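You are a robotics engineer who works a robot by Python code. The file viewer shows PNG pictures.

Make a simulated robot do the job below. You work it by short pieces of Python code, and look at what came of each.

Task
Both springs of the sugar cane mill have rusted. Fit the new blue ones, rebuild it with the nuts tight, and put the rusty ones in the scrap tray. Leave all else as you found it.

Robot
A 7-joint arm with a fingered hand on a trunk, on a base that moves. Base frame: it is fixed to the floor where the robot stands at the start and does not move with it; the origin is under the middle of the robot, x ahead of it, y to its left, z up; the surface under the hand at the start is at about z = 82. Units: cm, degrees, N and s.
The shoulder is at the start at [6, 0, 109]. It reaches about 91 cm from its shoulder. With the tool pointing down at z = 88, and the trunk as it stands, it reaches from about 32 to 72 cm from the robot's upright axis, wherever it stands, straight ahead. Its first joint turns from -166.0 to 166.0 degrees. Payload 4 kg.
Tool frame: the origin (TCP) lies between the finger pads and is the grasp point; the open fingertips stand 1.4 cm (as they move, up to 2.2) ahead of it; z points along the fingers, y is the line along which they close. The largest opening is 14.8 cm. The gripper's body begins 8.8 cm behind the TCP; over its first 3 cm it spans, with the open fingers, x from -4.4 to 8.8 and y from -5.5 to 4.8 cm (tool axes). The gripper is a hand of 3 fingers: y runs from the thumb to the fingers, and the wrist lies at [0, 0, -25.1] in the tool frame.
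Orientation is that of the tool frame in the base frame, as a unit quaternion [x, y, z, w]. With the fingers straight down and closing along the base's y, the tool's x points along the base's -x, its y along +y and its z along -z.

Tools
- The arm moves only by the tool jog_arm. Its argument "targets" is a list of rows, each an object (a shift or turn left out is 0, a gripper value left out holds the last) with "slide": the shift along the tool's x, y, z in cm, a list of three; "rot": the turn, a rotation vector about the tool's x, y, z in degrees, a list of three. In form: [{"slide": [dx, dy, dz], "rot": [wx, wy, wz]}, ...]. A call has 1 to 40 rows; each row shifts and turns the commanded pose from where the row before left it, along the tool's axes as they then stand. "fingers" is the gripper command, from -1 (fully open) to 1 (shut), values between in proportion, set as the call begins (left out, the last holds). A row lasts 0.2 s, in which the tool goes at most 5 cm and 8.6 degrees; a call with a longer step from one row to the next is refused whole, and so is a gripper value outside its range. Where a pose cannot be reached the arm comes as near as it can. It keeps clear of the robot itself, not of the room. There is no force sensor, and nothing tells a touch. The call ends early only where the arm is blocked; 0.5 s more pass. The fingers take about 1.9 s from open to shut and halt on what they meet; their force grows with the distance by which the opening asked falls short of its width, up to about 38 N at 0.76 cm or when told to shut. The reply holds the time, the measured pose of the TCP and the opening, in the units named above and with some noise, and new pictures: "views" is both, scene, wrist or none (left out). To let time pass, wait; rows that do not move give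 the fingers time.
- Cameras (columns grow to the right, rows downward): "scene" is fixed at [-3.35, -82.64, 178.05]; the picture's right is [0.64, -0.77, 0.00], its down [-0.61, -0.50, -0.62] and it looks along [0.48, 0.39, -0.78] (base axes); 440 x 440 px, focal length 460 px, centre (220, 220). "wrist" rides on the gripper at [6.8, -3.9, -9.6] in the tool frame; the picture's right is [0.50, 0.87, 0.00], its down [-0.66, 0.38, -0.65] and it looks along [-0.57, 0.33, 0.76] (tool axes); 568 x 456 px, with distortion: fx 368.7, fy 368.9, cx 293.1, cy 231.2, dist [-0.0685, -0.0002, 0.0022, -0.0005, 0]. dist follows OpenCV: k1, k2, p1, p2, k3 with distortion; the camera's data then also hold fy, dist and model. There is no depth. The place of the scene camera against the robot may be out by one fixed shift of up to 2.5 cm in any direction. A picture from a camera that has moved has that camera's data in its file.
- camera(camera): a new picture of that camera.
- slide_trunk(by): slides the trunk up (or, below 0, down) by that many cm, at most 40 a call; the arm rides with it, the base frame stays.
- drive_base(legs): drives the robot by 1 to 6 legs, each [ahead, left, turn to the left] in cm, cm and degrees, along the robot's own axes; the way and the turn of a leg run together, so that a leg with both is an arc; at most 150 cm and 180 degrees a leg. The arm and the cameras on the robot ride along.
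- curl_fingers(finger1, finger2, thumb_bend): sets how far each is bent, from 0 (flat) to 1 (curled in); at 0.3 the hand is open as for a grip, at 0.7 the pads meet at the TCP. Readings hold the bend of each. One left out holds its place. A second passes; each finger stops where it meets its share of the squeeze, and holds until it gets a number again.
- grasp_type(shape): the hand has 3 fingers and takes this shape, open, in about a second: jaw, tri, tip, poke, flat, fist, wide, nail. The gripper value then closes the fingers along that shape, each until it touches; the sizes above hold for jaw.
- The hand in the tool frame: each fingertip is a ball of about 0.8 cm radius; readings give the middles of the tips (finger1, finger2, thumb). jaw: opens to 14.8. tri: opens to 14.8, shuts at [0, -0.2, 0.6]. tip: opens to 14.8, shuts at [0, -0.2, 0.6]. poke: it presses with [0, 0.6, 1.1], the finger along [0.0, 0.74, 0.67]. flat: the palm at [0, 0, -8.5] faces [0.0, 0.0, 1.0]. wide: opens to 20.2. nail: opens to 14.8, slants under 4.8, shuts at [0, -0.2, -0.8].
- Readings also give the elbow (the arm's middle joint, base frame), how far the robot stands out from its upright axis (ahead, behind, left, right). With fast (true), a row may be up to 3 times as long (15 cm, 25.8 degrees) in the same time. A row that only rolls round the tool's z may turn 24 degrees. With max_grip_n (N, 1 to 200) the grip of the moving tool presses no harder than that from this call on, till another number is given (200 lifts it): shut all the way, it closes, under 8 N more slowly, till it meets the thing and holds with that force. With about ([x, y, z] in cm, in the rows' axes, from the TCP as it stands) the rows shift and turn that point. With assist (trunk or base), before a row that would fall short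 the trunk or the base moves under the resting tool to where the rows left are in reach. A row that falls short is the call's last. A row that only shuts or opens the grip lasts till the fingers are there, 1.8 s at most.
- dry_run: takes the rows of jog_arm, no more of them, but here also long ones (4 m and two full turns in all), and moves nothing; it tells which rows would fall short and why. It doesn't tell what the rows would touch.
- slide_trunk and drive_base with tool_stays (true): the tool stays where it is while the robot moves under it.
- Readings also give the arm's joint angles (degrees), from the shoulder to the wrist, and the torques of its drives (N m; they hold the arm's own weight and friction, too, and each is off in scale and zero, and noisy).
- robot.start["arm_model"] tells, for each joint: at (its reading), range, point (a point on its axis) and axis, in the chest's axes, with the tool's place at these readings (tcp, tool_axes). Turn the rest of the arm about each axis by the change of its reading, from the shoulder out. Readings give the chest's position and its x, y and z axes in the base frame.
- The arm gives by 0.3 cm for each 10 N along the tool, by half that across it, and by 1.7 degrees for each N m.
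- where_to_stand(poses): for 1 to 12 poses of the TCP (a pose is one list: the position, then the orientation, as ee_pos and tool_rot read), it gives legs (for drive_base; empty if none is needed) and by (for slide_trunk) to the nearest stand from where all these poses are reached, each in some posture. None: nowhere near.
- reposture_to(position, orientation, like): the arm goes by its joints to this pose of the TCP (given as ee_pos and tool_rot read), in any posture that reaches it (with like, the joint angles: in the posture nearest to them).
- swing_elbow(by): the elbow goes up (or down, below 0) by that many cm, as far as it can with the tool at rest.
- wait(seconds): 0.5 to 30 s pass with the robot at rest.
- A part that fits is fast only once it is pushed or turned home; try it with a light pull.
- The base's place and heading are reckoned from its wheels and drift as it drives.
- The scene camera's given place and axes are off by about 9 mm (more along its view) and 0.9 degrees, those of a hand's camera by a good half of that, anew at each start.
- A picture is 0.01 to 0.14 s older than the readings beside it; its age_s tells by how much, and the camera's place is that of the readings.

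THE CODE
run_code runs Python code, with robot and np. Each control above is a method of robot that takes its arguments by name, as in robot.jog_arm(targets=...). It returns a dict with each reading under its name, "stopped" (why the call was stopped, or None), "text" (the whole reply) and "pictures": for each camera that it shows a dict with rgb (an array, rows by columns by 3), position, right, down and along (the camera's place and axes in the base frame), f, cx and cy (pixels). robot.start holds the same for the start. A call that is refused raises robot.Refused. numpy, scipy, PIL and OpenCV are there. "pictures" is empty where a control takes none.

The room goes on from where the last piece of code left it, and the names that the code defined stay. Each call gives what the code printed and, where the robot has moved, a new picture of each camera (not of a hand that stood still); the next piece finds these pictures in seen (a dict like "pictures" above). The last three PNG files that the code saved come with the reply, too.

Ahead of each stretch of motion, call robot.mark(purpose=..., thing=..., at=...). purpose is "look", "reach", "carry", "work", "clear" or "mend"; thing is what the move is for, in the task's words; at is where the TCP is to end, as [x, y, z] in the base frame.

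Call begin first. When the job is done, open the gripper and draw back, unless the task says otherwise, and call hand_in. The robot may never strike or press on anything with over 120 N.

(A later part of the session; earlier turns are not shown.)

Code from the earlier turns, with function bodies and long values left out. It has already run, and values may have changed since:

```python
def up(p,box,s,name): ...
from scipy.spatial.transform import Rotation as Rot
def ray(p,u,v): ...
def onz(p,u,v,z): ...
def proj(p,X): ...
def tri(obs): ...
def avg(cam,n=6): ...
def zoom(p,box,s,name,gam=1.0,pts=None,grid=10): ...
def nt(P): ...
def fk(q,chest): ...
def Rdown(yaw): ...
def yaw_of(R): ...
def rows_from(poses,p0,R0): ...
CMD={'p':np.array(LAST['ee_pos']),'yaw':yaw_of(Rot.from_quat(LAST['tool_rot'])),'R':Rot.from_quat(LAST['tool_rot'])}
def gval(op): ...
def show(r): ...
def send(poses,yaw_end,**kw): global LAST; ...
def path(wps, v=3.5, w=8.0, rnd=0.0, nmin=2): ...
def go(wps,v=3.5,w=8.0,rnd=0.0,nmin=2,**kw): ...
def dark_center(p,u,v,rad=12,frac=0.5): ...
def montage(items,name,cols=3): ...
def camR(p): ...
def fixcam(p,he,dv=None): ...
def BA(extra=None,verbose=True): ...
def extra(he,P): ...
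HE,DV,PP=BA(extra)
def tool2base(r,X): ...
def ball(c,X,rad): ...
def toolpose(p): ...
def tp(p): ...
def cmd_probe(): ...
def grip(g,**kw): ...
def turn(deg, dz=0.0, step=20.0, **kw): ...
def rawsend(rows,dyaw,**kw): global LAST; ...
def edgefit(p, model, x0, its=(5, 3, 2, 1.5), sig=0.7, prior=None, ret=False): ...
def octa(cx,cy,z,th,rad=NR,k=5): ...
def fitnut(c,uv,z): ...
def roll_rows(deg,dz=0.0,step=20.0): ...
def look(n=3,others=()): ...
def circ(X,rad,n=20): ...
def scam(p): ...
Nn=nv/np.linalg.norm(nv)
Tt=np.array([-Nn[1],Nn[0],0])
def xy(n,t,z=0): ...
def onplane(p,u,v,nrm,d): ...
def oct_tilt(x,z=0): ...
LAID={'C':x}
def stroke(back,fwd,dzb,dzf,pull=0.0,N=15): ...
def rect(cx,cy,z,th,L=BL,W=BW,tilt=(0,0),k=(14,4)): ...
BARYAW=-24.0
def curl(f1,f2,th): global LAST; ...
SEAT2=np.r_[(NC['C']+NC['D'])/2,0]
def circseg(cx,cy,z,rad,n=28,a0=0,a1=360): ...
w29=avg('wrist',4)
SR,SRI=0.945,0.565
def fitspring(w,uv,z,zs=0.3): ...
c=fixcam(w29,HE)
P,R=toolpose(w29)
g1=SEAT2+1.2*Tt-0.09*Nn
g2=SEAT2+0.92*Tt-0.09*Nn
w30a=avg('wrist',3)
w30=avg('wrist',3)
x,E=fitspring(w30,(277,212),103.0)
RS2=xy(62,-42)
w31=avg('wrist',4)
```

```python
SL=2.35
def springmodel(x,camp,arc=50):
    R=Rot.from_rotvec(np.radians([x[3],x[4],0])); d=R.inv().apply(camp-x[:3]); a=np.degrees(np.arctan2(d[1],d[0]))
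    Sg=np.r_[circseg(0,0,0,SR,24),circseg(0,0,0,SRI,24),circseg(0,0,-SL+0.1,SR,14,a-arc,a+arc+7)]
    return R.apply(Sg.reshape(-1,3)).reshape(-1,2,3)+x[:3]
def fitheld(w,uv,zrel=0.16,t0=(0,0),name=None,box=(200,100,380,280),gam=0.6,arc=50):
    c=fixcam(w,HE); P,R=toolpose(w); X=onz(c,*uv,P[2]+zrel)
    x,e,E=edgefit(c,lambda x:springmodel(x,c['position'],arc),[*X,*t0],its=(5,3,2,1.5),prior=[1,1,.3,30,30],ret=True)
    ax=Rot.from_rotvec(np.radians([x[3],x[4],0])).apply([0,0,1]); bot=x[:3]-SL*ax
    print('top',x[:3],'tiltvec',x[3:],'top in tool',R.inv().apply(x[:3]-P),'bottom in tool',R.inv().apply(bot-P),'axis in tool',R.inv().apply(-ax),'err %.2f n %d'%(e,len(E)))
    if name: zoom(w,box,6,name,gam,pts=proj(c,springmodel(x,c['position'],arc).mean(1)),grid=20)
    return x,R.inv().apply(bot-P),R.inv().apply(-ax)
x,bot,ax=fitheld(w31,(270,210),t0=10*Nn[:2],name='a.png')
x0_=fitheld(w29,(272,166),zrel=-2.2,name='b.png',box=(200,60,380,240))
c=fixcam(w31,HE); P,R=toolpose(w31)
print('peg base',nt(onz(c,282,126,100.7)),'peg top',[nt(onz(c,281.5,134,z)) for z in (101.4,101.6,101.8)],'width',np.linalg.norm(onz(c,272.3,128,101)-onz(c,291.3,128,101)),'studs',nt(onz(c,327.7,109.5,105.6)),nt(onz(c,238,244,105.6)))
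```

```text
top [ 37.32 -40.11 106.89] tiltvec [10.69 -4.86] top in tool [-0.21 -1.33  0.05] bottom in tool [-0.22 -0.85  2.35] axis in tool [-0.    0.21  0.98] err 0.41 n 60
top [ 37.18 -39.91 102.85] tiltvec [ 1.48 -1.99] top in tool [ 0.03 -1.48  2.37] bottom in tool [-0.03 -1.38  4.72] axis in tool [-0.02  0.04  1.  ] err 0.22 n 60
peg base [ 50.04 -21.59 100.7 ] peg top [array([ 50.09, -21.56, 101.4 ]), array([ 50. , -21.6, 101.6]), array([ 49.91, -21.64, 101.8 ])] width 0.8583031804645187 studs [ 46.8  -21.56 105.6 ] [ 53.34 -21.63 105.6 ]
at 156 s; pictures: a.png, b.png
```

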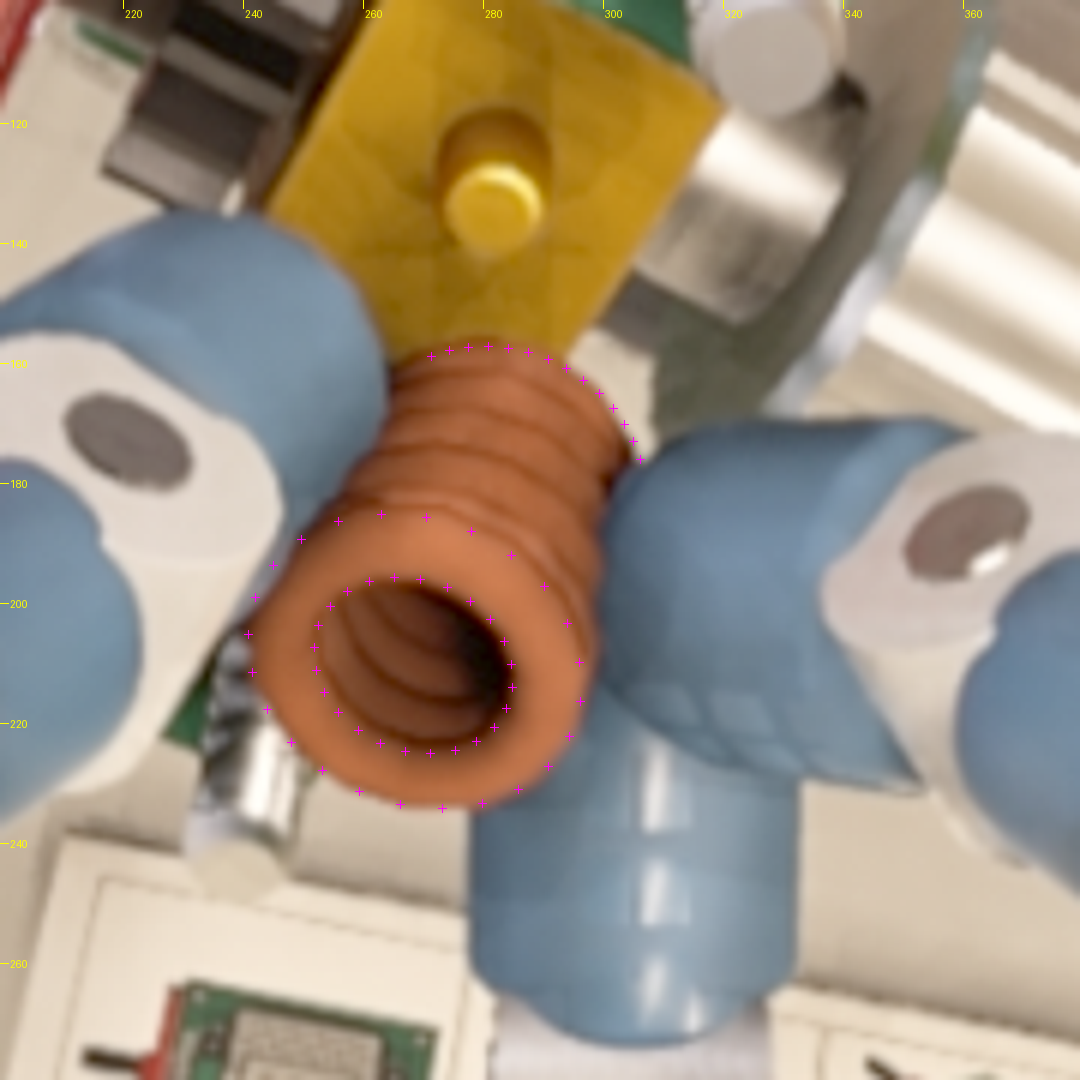

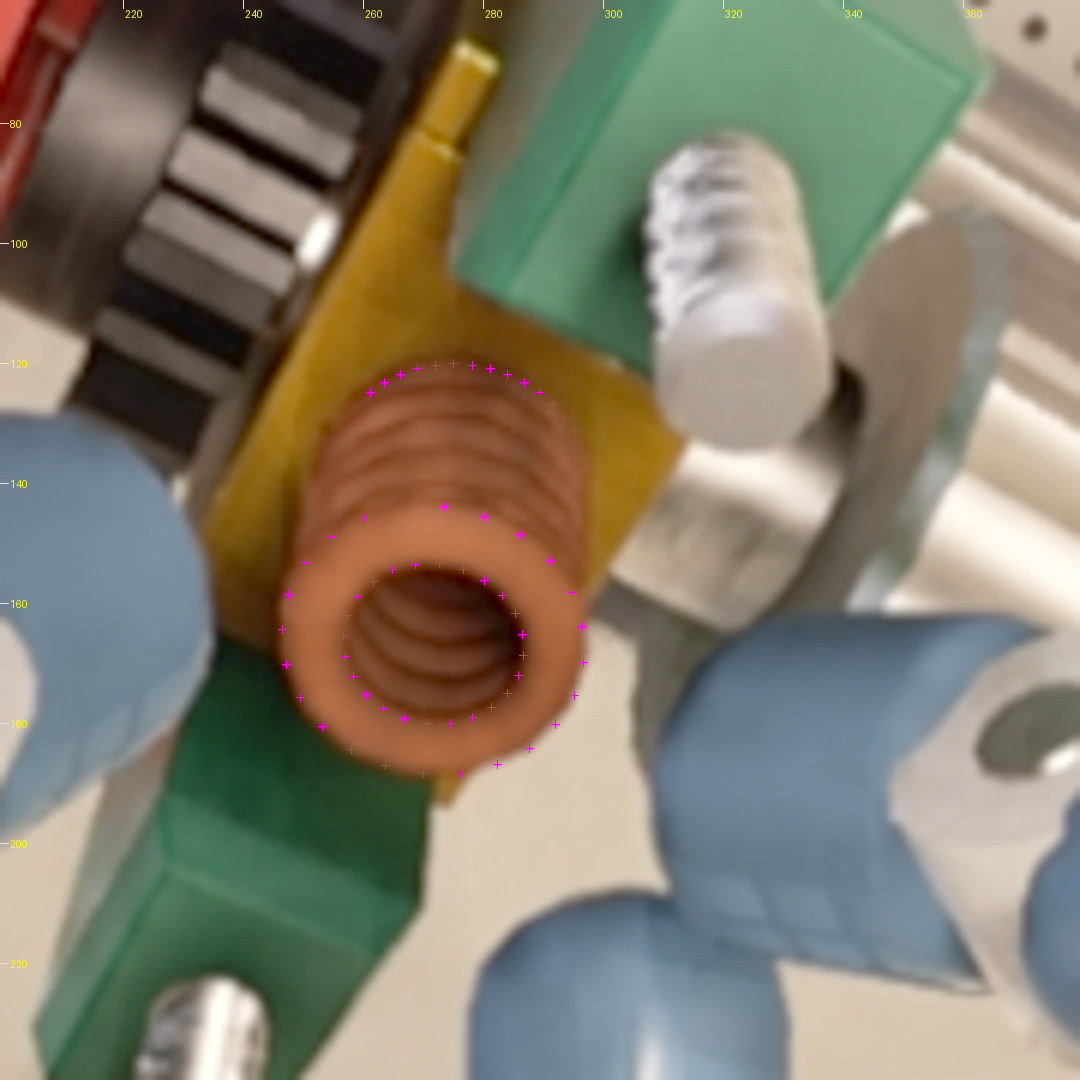

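```python
def leanv(yaw,a=-12.0): return a*np.array([np.cos(np.radians(yaw)),np.sin(np.radians(yaw)),0])
def Rlean(yaw,lv): return Rot.from_rotvec(np.radians(lv))*Rdown(yaw)
LV=leanv(BARYAW); RL=Rlean(BARYAW,LV); print(RL.apply(ax))
BOT=np.array([0,-0.95,2.2]); d=RS2+[0,0,81.9]-RL.apply(BOT); print(d)
m=xy(57,-37)
r=go([(g2[0],g2[1],110,BARYAW),(m[0],m[1],108.5,BARYAW,*LV*0.6),(d[0],d[1],96,BARYAW,*LV),(d[0],d[1],d[2]+0.9,BARYAW,*LV)],rnd=2.0,v=2.8)
w32=avg('wrist',4); print(tp(w32))
x,bot,ax=fitheld(w32,(270,210),zrel=0.4,name='a.png')
```

```text
[ 0. -0. -1.]
[ 40.45 -62.11  83.85]
t 160.4 pos [40.23, -62.31, 84.54] cmd [ 40.45 -62.11  84.75] yaw -24.3 cmdyaw -24.0 tilt [ -4.85 -10.62] open 1.49 stopped None
   q [61.7, 59.9, 47.5, 83.2, -60.5, 63.6, -62.7] tq [0.04, -18.72, 4.9, -3.72, -0.3, 0.09, -0.03] tips [[0.56, 0.3, 0.37], [-0.48, 0.21, 0.42], [-0.02, -2.59, 1.07]] chest z 109.07
true [ 40.21 -62.37  84.43] yaw -24.27 tilt [ -4.83 -10.53]
top [ 39.83 -63.66  84.73] tiltvec [-0.51  1.33] top in tool [-0.19 -1.36 -0.03] bottom in tool [-0.15 -0.93  2.28] axis in tool [0.02 0.18 0.98] err 0.34 n 58
at 160 s; pictures: scene, wrist, a.png
```

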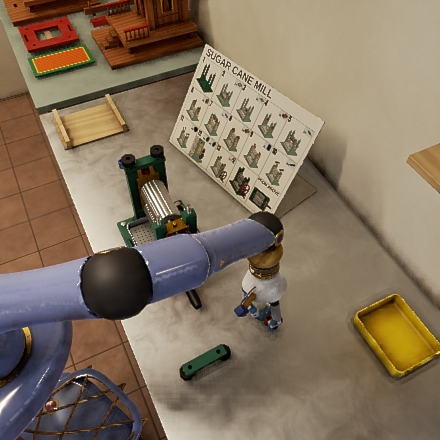

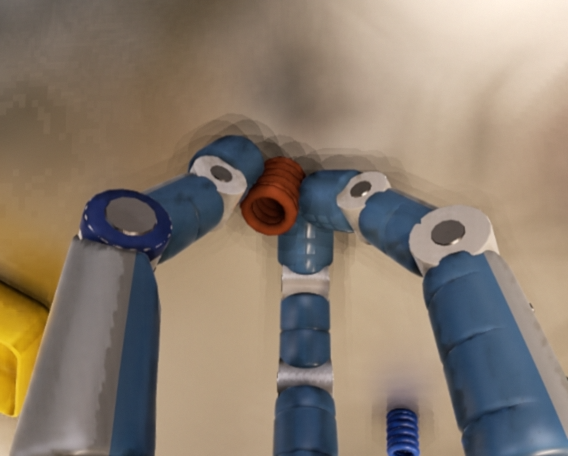

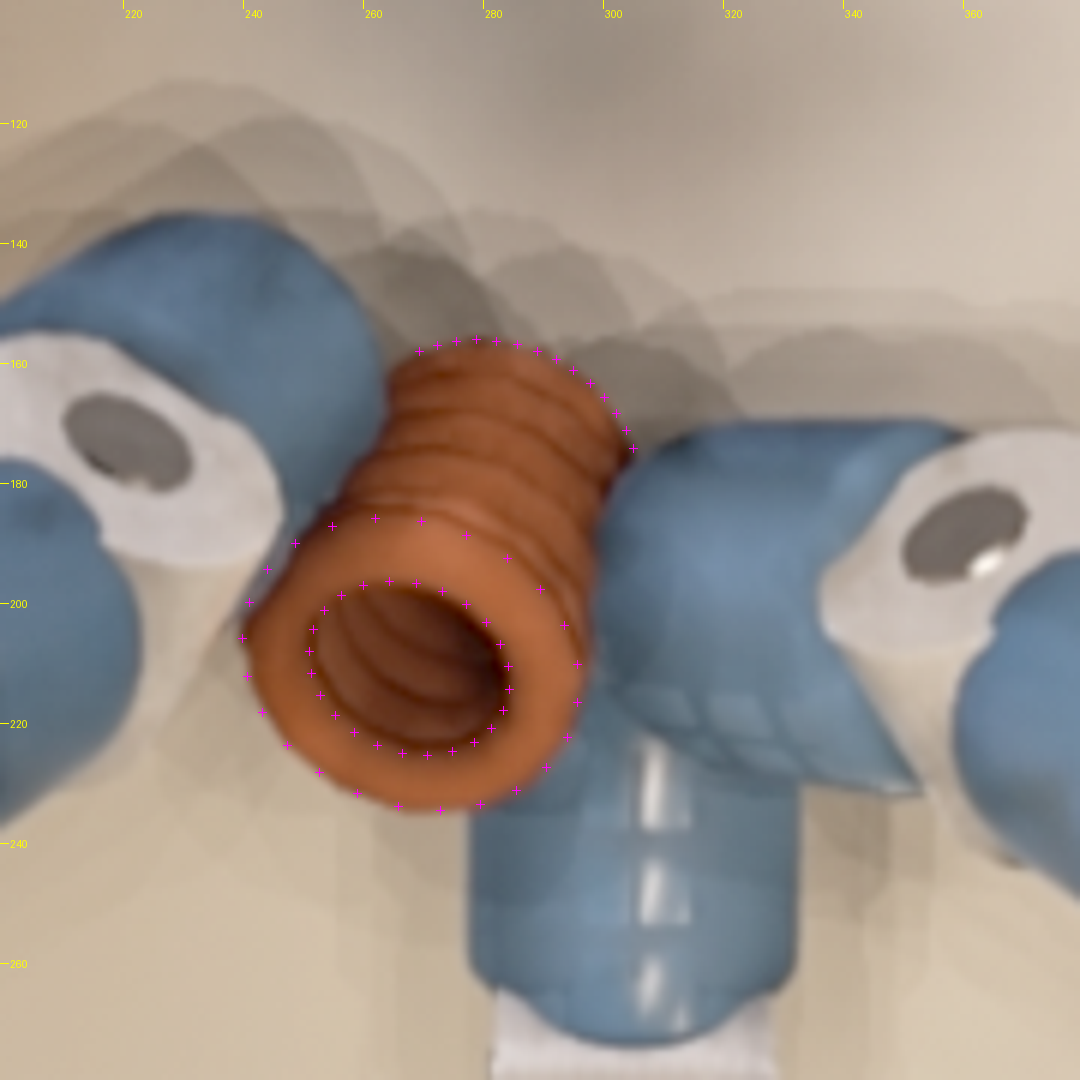

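```python
r=go([(d[0],d[1],84.08,BARYAW,*LV)],v=0.4)
r=curl(0.685,0.685,0.53)
w33=avg('wrist',4); print(tp(w33))
x,bot,ax=fitheld(w33,(270,210),zrel=0.4,name='a.png'); LAID['rusty2']=x
zoom(w33,(370,390,440,456),12,'b.png',0.7)
```

```text
t 161.4 pos [40.45, -62.15, 83.92] cmd [ 40.45 -62.11  84.08] yaw -24.2 cmdyaw -24.0 tilt [ -4.71 -10.53] open 1.49 stopped None
   q [61.1, 60.6, 47.1, 82.7, -60.8, 63.1, -62.4] tq [-0.21, -18.37, 4.36, -3.8, -0.33, 0.08, -0.03] tips [[0.56, 0.3, 0.37], [-0.48, 0.21, 0.42], [-0.02, -2.59, 1.07]] chest z 109.07
t 162.7 pos [40.44, -62.15, 83.94] cmd [ 40.45 -62.11  84.08] yaw -24.4 cmdyaw -24.0 tilt [ -4.75 -10.64] open 3.02 stopped None
   q [61.2, 60.6, 47.1, 82.8, -60.8, 63.2, -62.4] tq [-0.26, -18.32, 4.53, -3.94, -0.26, 0.15, -0.01] tips [[1.0, 0.64, 0.64], [-1.0, 0.64, 0.43], [-0.02, -3.83, 0.58]] chest z 109.07
   bend [0.68, 0.68, 0.54]
true [ 40.5 -62.3  83.9] yaw -24.36 tilt [ -4.82 -10.66]
top [ 40.15 -63.68  84.09] tiltvec [ 0.09 -0.66] top in tool [-0.26 -1.41  0.1 ] bottom in tool [-0.28 -0.92  2.4 ] axis in tool [-0.01  0.21  0.98] err 0.37 n 61
at 163 s; pictures: scene, wrist, a.png, b.png
```

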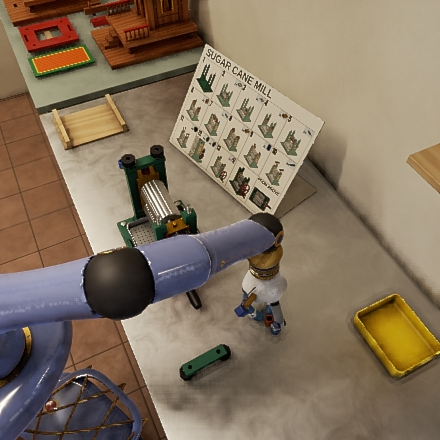

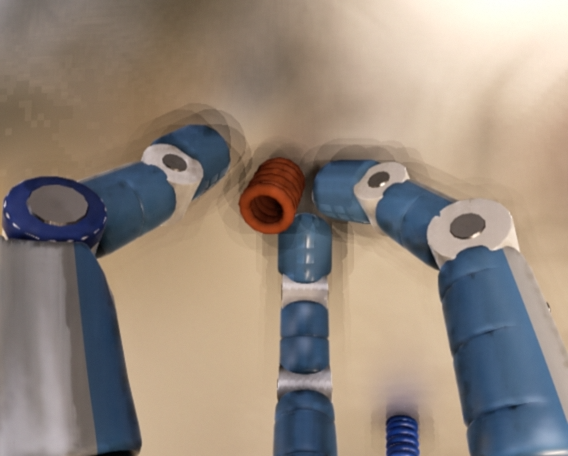

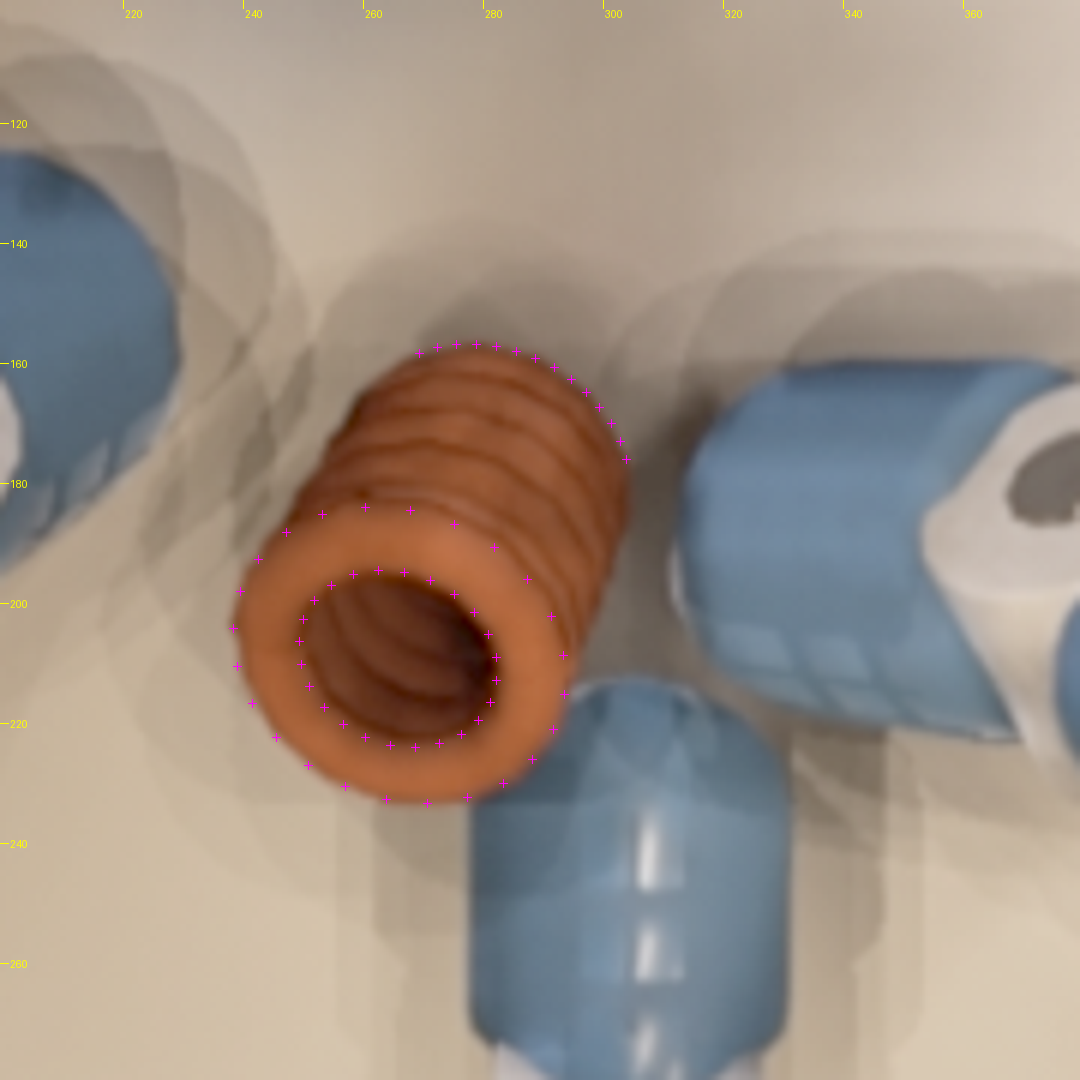

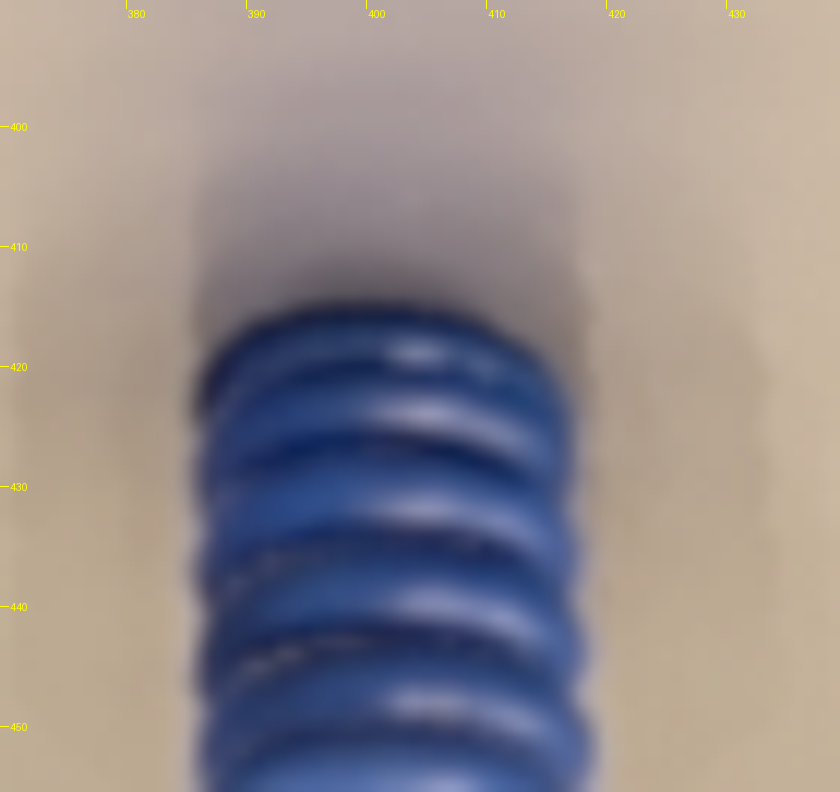

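```python
c=fixcam(w33,HE); B2=onz(c,401.3,423,81.9); print(B2,nt(B2))
B2=(B2+np.array([54.89,-54.49,81.9]))/2
g=B2+1.65*Tt; p=CMD['p'].copy()
robot.mark(purpose='reach',thing='new blue spring',at=[*map(float,g[:2]),84.0])
p1=p+0.3*Tt
print(robot.dry_run(targets=rows_from([(np.r_[g[:2],89],RL),(np.r_[g[:2],84],RL)],CMD['p'],CMD['R']))['text'])
r=go([(p1[0],p1[1],89.5,BARYAW,*LV),(g[0],g[1],89.5,BARYAW,*LV),(g[0],g[1],87.2,BARYAW,*LV)],rnd=1.5,v=2.4)
w34=avg('wrist',4); print(tp(w34))
zoom(w34,(200,80,380,260),6,'a.png',0.6,grid=20)
```

```text
[ 54.75 -54.83  81.9 ] [ 72.17 -28.19  81.9 ]
every row is in reach
fingertips at the last pose, as now bent (base frame): [[54.8, -52.4, 83.2], [56.6, -53.2, 83.3], [53.9, -56.7, 84.1]]
t 165.6 pos [55.31, -53.18, 86.93] cmd [ 55.48 -53.15  87.2 ] yaw -24.1 cmdyaw -24.0 tilt [ -5.02 -10.93] open 3.11 stopped None
   q [33.3, 72.8, 46.1, 42.8, -56.5, 81.3, -66.9] tq [0.01, -21.8, 3.22, -4.1, -0.33, 0.07, 0.04] tips [[1.0, 0.64, 0.64], [-1.0, 0.57, 0.63], [-0.08, -3.9, 0.61]] chest z 109.06
true [ 55.61 -53.21  86.8 ] yaw -24.11 tilt [ -5.11 -10.94]
at 166 s; pictures: scene, wrist, a.png
```

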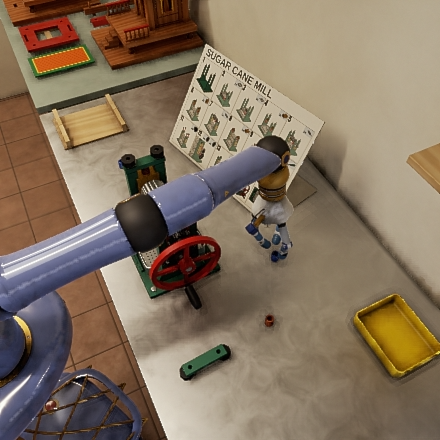

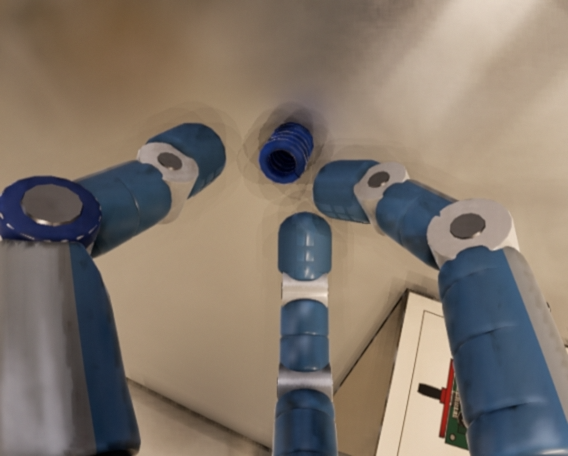

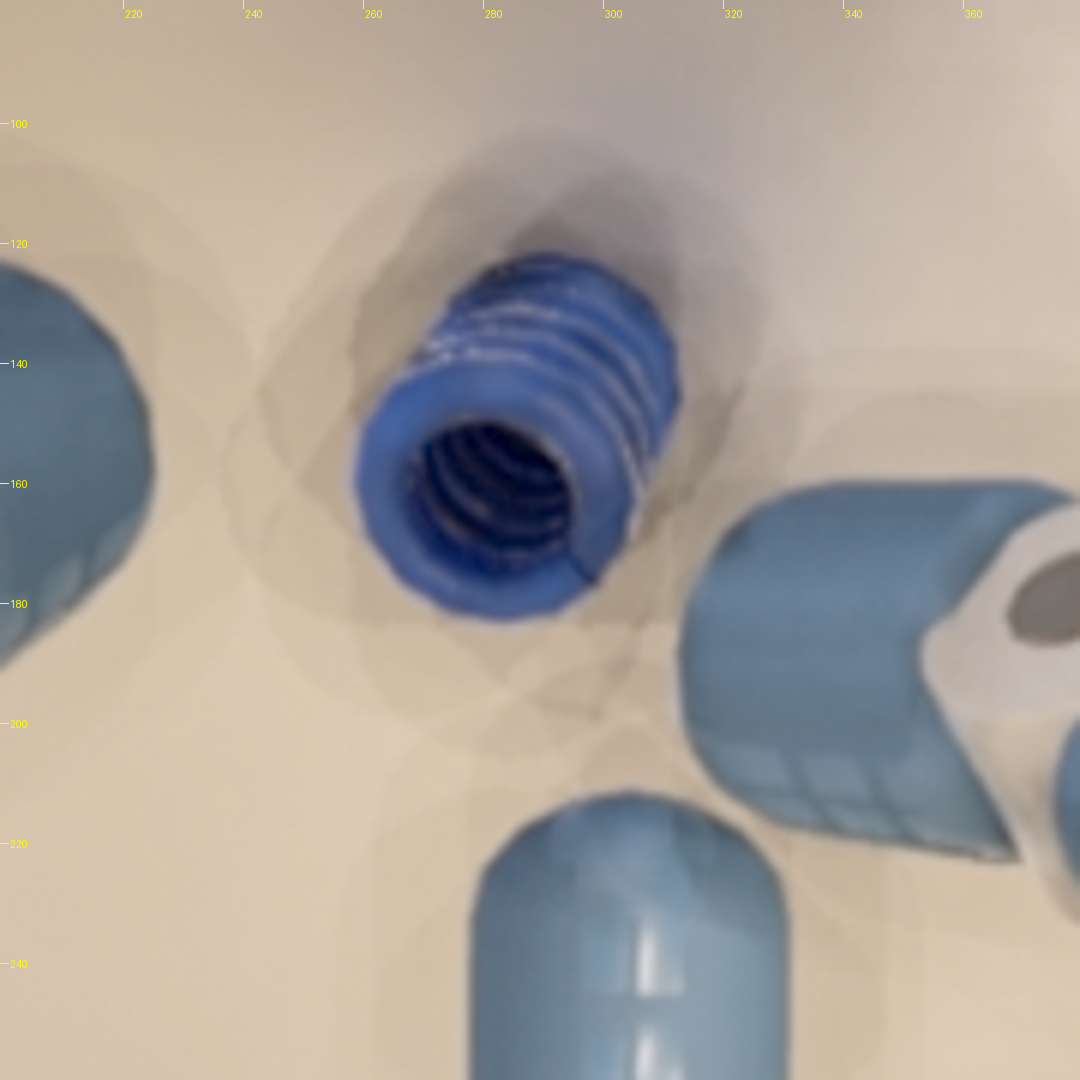

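```python
c=fixcam(w34,HE); P,R=toolpose(w34)
x,bot,ax=fitheld(w34,(281.7,161.5),zrel=-2.6)
top=onz(c,*proj(c,x[:3])[0],84.22); base=onz(c,291.5,141.5,81.95); print(top,base)
c33=fixcam(w33,HE); P33,R33=toolpose(w33); top33=onz(c33,*proj(c33,LAID['rusty2'][:3])[0],84.22); REL=R33.inv().apply(top33-P33); print('rusty top in tool at release',REL)
want=np.array([-0.05,-1.36,-0.12])
delta=top-R.apply(want)-P; print(delta)
tgt=CMD['p']+delta
r=go([(*(tgt+0.25*Tt+[0,0,1.6]),BARYAW,*LV),(*(tgt+0.2*Tt+[0,0,0.3]),BARYAW,*LV),(*tgt,BARYAW,*LV)],v=0.7)
w35=avg('wrist',3); print(tp(w35))
x,bot,ax=fitheld(w35,(270,208),zrel=0.4,name='a.png')
```

```text
top [ 55.08 -54.83  83.69] tiltvec [0.44 1.4 ] top in tool [-0.18 -1.    3.4 ] bottom in tool [-0.13 -0.51  5.69] axis in tool [0.02 0.21 0.98] err 0.46 n 58
[ 54.83 -54.73  84.22] [ 54.8  -54.77  81.95]
rusty top in tool at release [-0.17 -1.45 -0.02]
[-0.3  -0.31 -2.98]
t 167.0 pos [55.24, -53.51, 84.08] cmd [ 55.18 -53.46  84.22] yaw -24.1 cmdyaw -24.0 tilt [ -5.02 -10.93] open 3.11 stopped None
   q [34.7, 75.9, 48.2, 44.1, -60.2, 79.0, -65.5] tq [-0.03, -21.8, 3.08, -4.11, -0.21, 0.06, 0.02] tips [[1.0, 0.64, 0.64], [-1.0, 0.57, 0.63], [-0.08, -3.9, 0.61]] chest z 109.23
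true [ 55.17 -53.79  83.93] yaw -24.21 tilt [ -5.05 -10.93]
top [ 54.9  -54.96  83.93] tiltvec [0.61 1.23] top in tool [-0.24 -1.15  0.24] bottom in tool [-0.19 -0.66  2.54] axis in tool [0.02 0.21 0.98] err 0.36 n 54
at 167 s; pictures: scene, wrist, a.png
```

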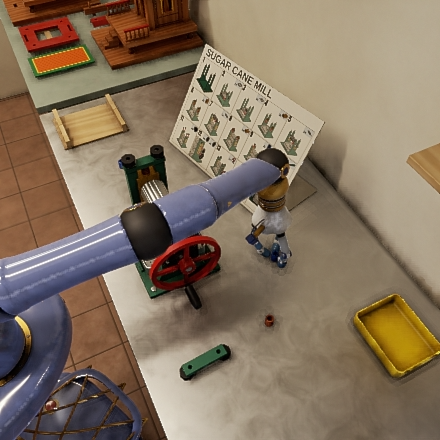

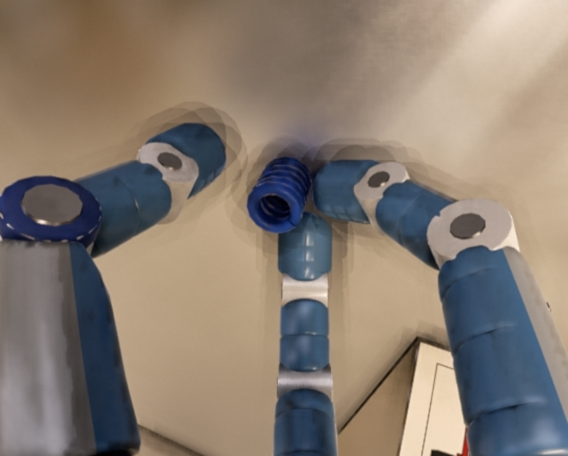

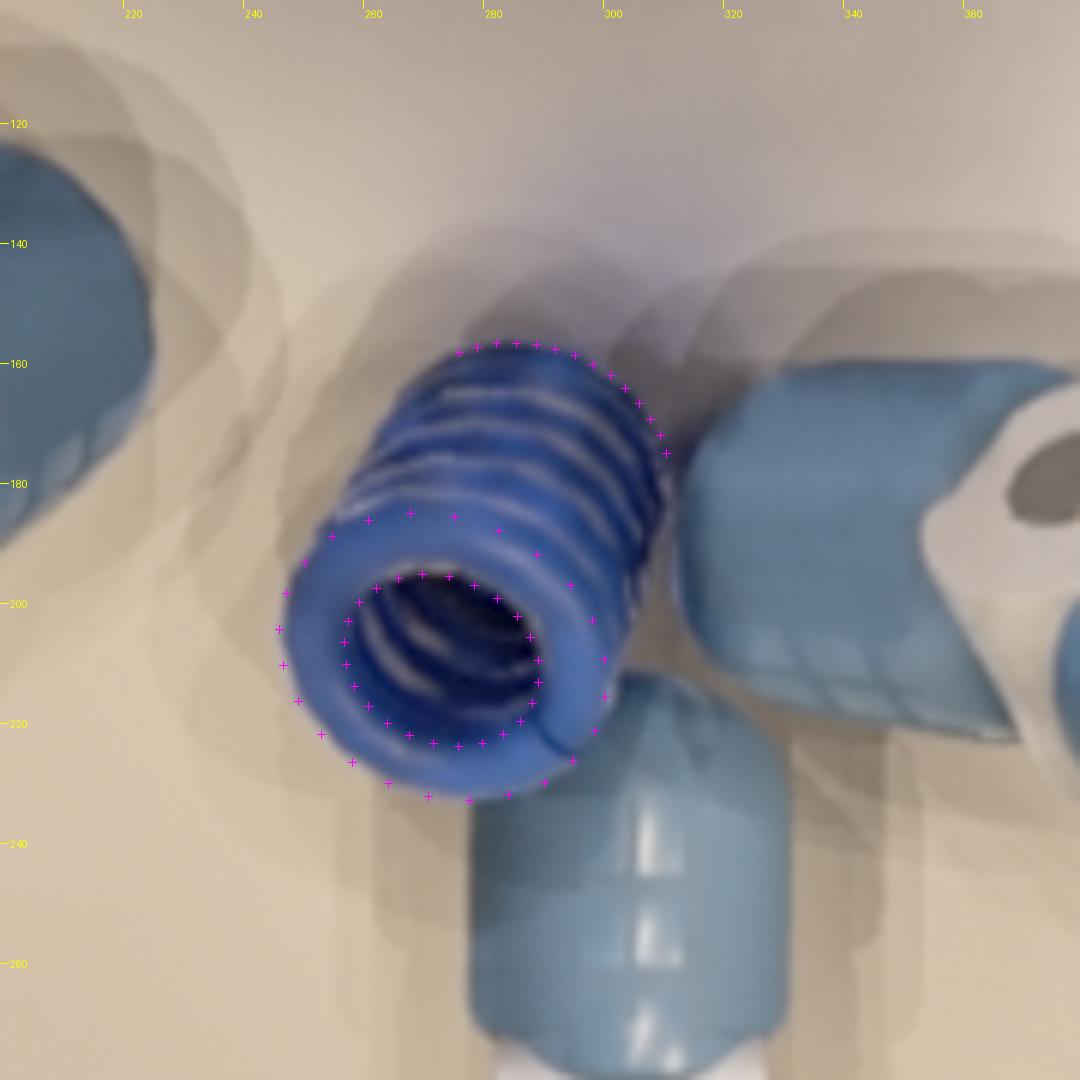

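```python
r=curl(0.71,0.71,0.7)
w36=avg('wrist',3); print(tp(w36))
x,bot,ax=fitheld(w36,(270,208),zrel=0.3,name='a.png')
```

```text
t 168.3 pos [55.21, -53.53, 84.13] cmd [ 55.18 -53.46  84.22] yaw -24.1 cmdyaw -24.0 tilt [ -5.02 -10.93] open 1.65 stopped None
   q [34.8, 75.8, 48.2, 44.2, -60.1, 78.9, -65.4] tq [-0.34, -21.67, 3.25, -4.0, -0.19, 0.16, -0.04] tips [[0.72, 0.45, 0.58], [-0.65, 0.39, 0.54], [0.03, -2.65, 0.96]] chest z 109.23
   bend [0.7, 0.7, 0.64]
true [ 55.14 -53.81  83.98] yaw -24.23 tilt [ -5.02 -10.96]
top [ 54.89 -55.07  83.62] tiltvec [ 0.29 -5.31] top in tool [-0.29 -1.15  0.61] bottom in tool [-0.49 -0.56  2.88] axis in tool [-0.08  0.25  0.96] err 0.30 n 47
at 168 s; pictures: scene, wrist, a.png
```

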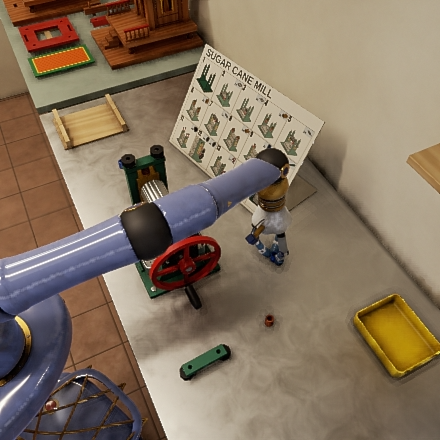

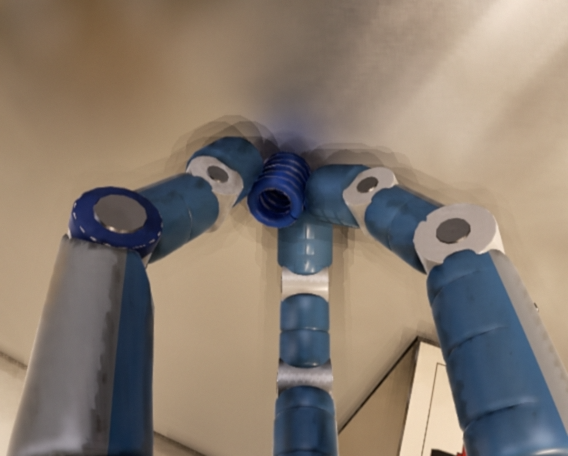

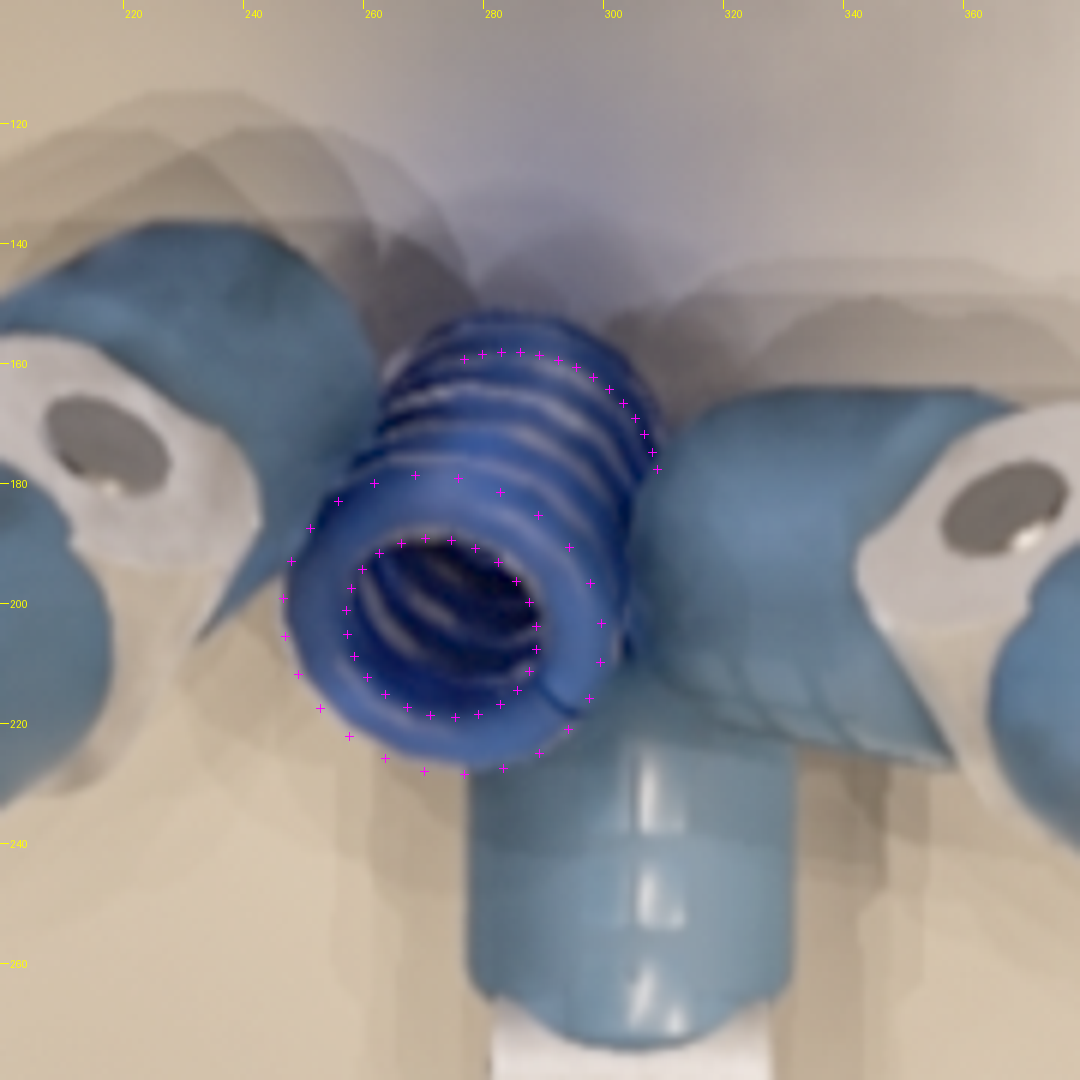

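```python
PEG2=xy(50.05,-21.58,101.5)
off=RL.apply([0,-0.8,2.3]); g=SEAT2-np.r_[off[:2],0]; p=CMD['p'].copy(); m=xy(64,-25)
robot.mark(purpose='carry',thing='new blue spring',at=[*map(float,g[:2]),102.8])
poses,y=path([(p[0],p[1],90,BARYAW,*LV),(m[0],m[1],109.5,BARYAW,*LV),(g[0],g[1],110,BARYAW,*LV),(g[0],g[1],106,BARYAW,*LV)],rnd=2.0,v=2.6)
poses=[(p+[0,0,0.1],CMD['R'])]+poses
print(robot.dry_run(targets=rows_from(poses,CMD['p'],CMD['R']))['text'])
r=send(poses,y)
w37=avg('wrist',4); print(tp(w37))
zoom(w37,(200,80,380,260),6,'a.png',0.6,grid=10)
```

```text
every row is in reach
fingertips at the last pose, as now bent (base frame): [[37.2, -38.1, 105.2], [38.4, -38.7, 105.2], [36.6, -41.1, 105.4]]
t 172.8 pos [37.62, -38.73, 105.79] cmd [ 37.65 -38.57 106.  ] yaw -24.1 cmdyaw -24.0 tilt [ -5.02 -10.93] open 1.41 stopped None
   q [57.5, 28.2, 66.3, 99.4, -36.7, 78.7, -47.8] tq [-0.26, -11.3, 3.29, -5.19, -0.15, 0.11, -0.05] tips [[0.69, 0.36, 0.52], [-0.58, 0.3, 0.38], [-0.01, -2.48, 1.06]] chest z 108.87
true [ 37.64 -38.73 105.68] yaw -24.08 tilt [ -5.11 -10.91]
at 173 s; pictures: scene, wrist, a.png
```

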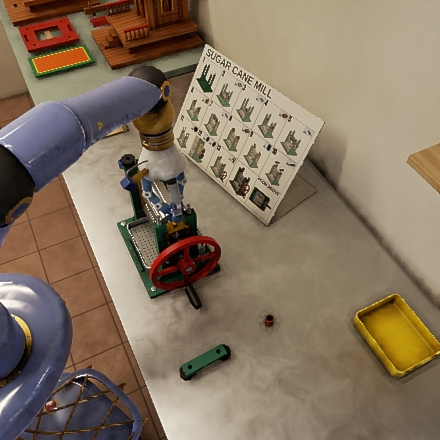

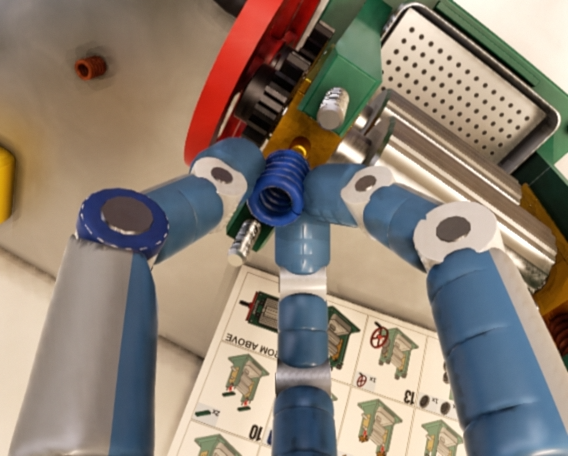

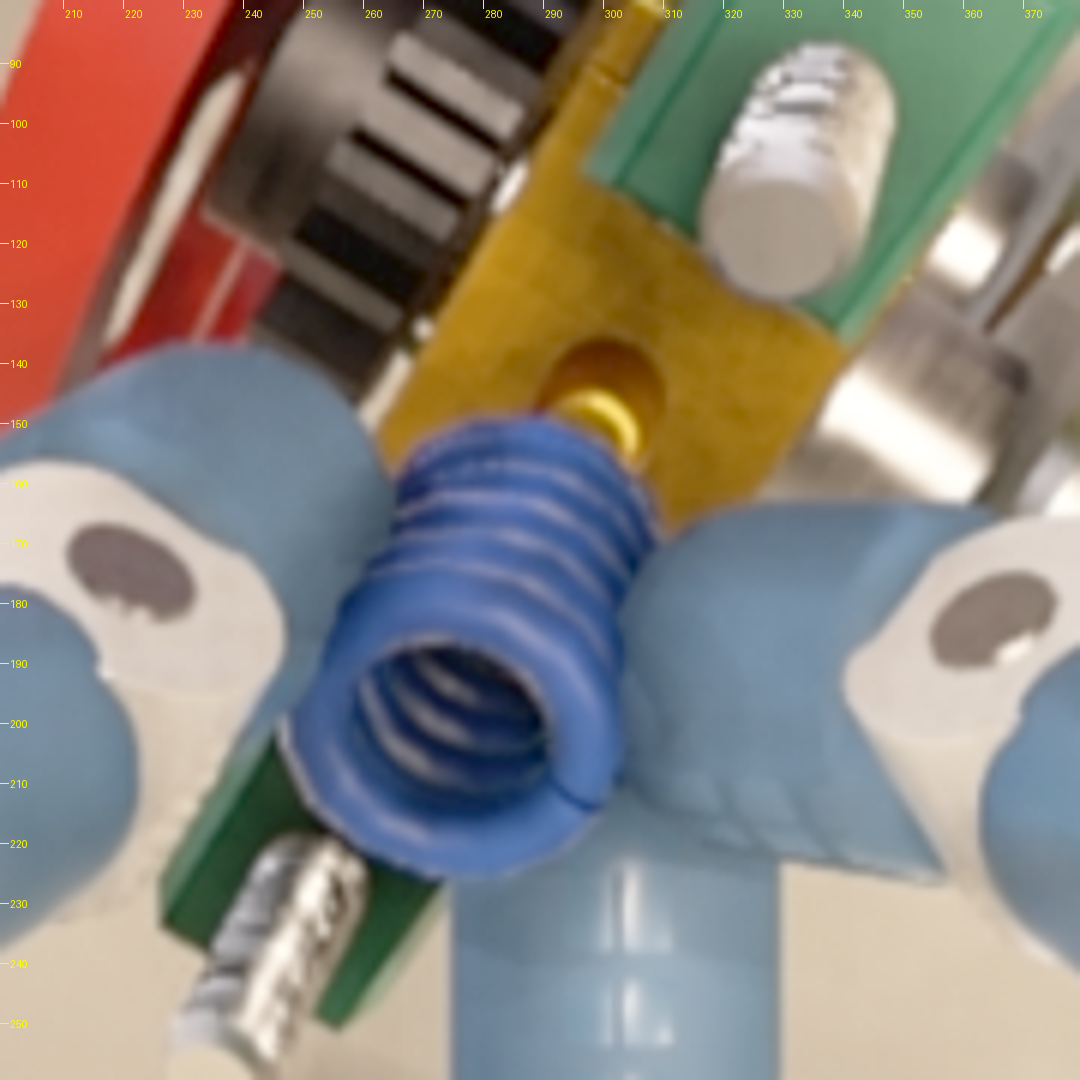

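```python
def fitblue(w,uv,zrel,t0=(0,0),name=None,box=(200,100,380,280),its=(2.5,2,1.5)):
    c=fixcam(w,HE); P,R=toolpose(w); X=onz(c,*uv,P[2]+zrel)
    def model(x):
        Rr=Rot.from_rotvec(np.radians([x[3],x[4],0])); d=Rr.inv().apply(c['position']-x[:3]); a=np.degrees(np.arctan2(d[1],d[0]))
        Sg=np.r_[circseg(0,0,-0.18,0.93,14,a+100,a+270),circseg(0,0,-0.15,0.56,24),circseg(0,0,-SL+0.18,0.93,14,a-50,a+57)]
        return Rr.apply(Sg.reshape(-1,3)).reshape(-1,2,3)+x[:3]
    x,e,E=edgefit(c,model,[*X,*t0],its=its,prior=[1,1,.005,30,30],ret=True)
    ax=Rot.from_rotvec(np.radians([x[3],x[4],0])).apply([0,0,1]); bot=x[:3]-SL*ax
    print('top',nt(x[:3]),'bottom',nt(bot),'tiltvec',x[3:],'in tool top',R.inv().apply(x[:3]-P),'bottom',R.inv().apply(bot-P),'err %.2f n %d'%(e,len(E)))
    if name: zoom(w,box,6,name,.6,pts=proj(c,model(x).mean(1)),grid=20)
    return x,bot
fitblue(w34,(281,163),84.22-toolpose(w34)[0][2]); fitblue(w35,(272.5,211),0.19); fitblue(w36,(273,205),0.19)
x,bot=fitblue(w37,(274.5,203),0.19,name='a.png')
c=fixcam(w37,HE)
s1,s2=onz(c,328.7,119.5,105.6),onz(c,235.5,258.5,105.6)
pg=onz(c,299.7,146.5,100.7); print('peg',nt(pg),nt(onz(c,296,154,101.5)),'studs',nt(s1),nt(s2),nt((s1+s2)/2))
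```

```text
top [ 72.31 -28.06  84.22] bottom [ 72.15 -28.07  81.88] tiltvec [1.2  3.68] in tool top [-0.02 -1.12  2.88] bottom [ 0.13 -0.64  5.17] err 0.30 n 50
top [ 72.34 -28.24  84.12] bottom [ 72.27 -28.35  81.77] tiltvec [-1.72  2.58] in tool top [-0.22 -1.18  0.06] bottom [-0.15 -0.79  2.38] err 0.41 n 41
top [ 72.14 -28.37  84.17] bottom [ 71.95 -28.43  81.83] tiltvec [0.5  4.84] in tool top [-0.03 -1.29  0.08] bottom [ 0.16 -0.85  2.38] err 0.50 n 44
top [ 49.96 -21.62 105.87] bottom [ 49.83 -21.6  103.52] tiltvec [1.88 2.69] in tool top [ 0.07 -1.31  0.09] bottom [ 0.19 -0.79  2.38] err 0.34 n 32
peg [ 49.96 -21.66 100.7 ] [ 50.   -21.66 101.5 ] studs [ 46.68 -21.64 105.6 ] [ 53.12 -21.65 105.6 ] [ 49.9  -21.65 105.6 ]
at 173 s; pictures: a.png
```

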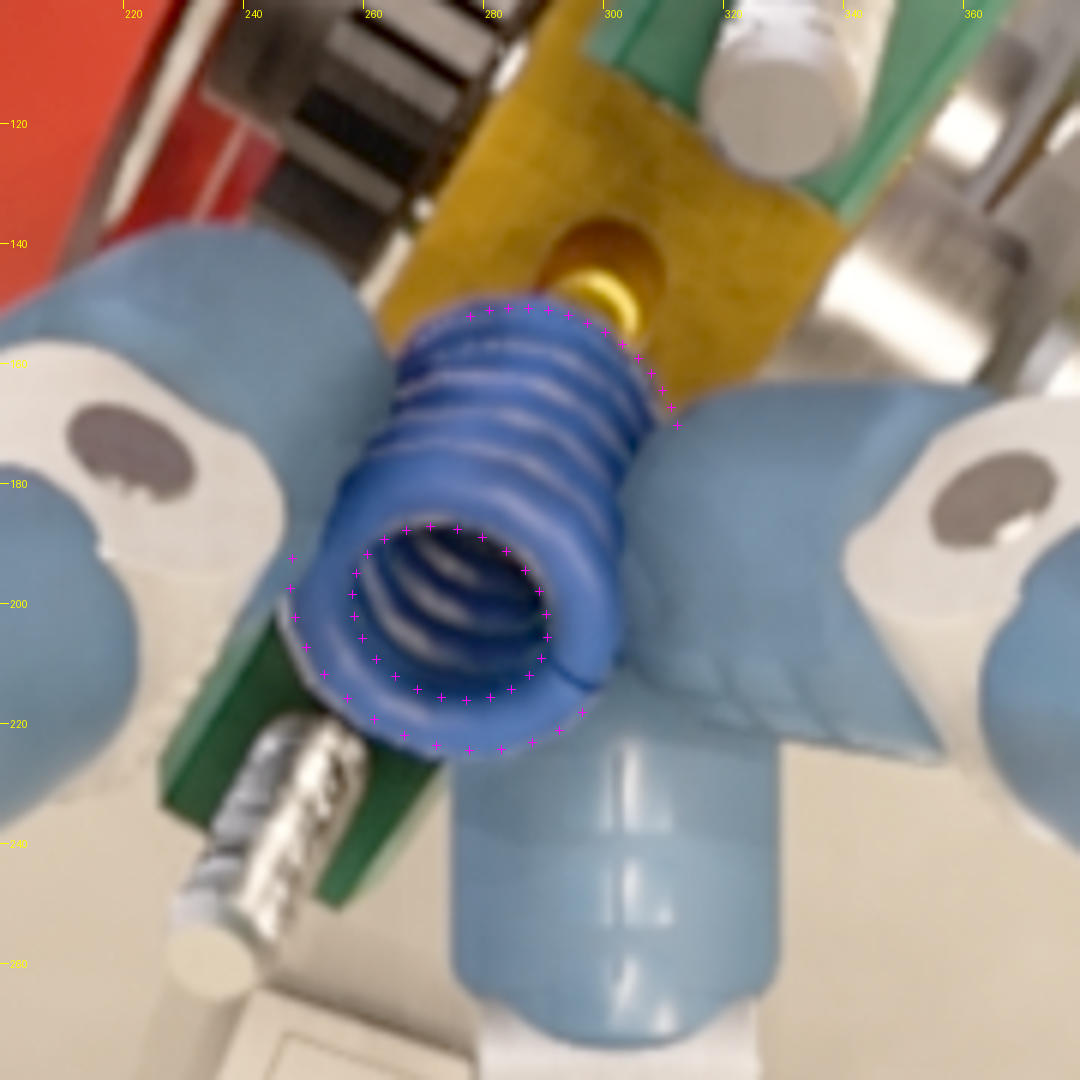

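```python
t1=CMD['p']+0.07*Nn-0.08*Tt
r=go([(t1[0],t1[1],104.8,BARYAW,*LV),(t1[0],t1[1],103.6,BARYAW,*LV)],v=0.6)
w38=avg('wrist',3); print(tp(w38))
x,bot=fitblue(w38,(274.5,203),0.19,name='a.png')
```

```text
t 174.4 pos [37.72, -38.71, 103.49] cmd [ 37.68 -38.67 103.6 ] yaw -24.1 cmdyaw -24.0 tilt [ -5.02 -10.93] open 1.41 stopped None
   q [56.3, 29.7, 64.5, 101.6, -38.3, 75.7, -46.2] tq [-0.3, -11.25, 2.96, -4.95, -0.34, 0.25, -0.01] tips [[0.69, 0.36, 0.52], [-0.58, 0.3, 0.38], [-0.01, -2.48, 1.06]] chest z 108.87
true [ 37.76 -38.75 103.45] yaw -24.17 tilt [ -5.15 -10.83]
top [ 50.09 -21.58 103.64] bottom [ 50.03 -21.76 101.3 ] tiltvec [-3.36  3.24] in tool top [ 0.05 -1.3   0.08] bottom [ 0.1  -0.98  2.41] err 0.58 n 34
at 174 s; pictures: scene, wrist, a.png
```

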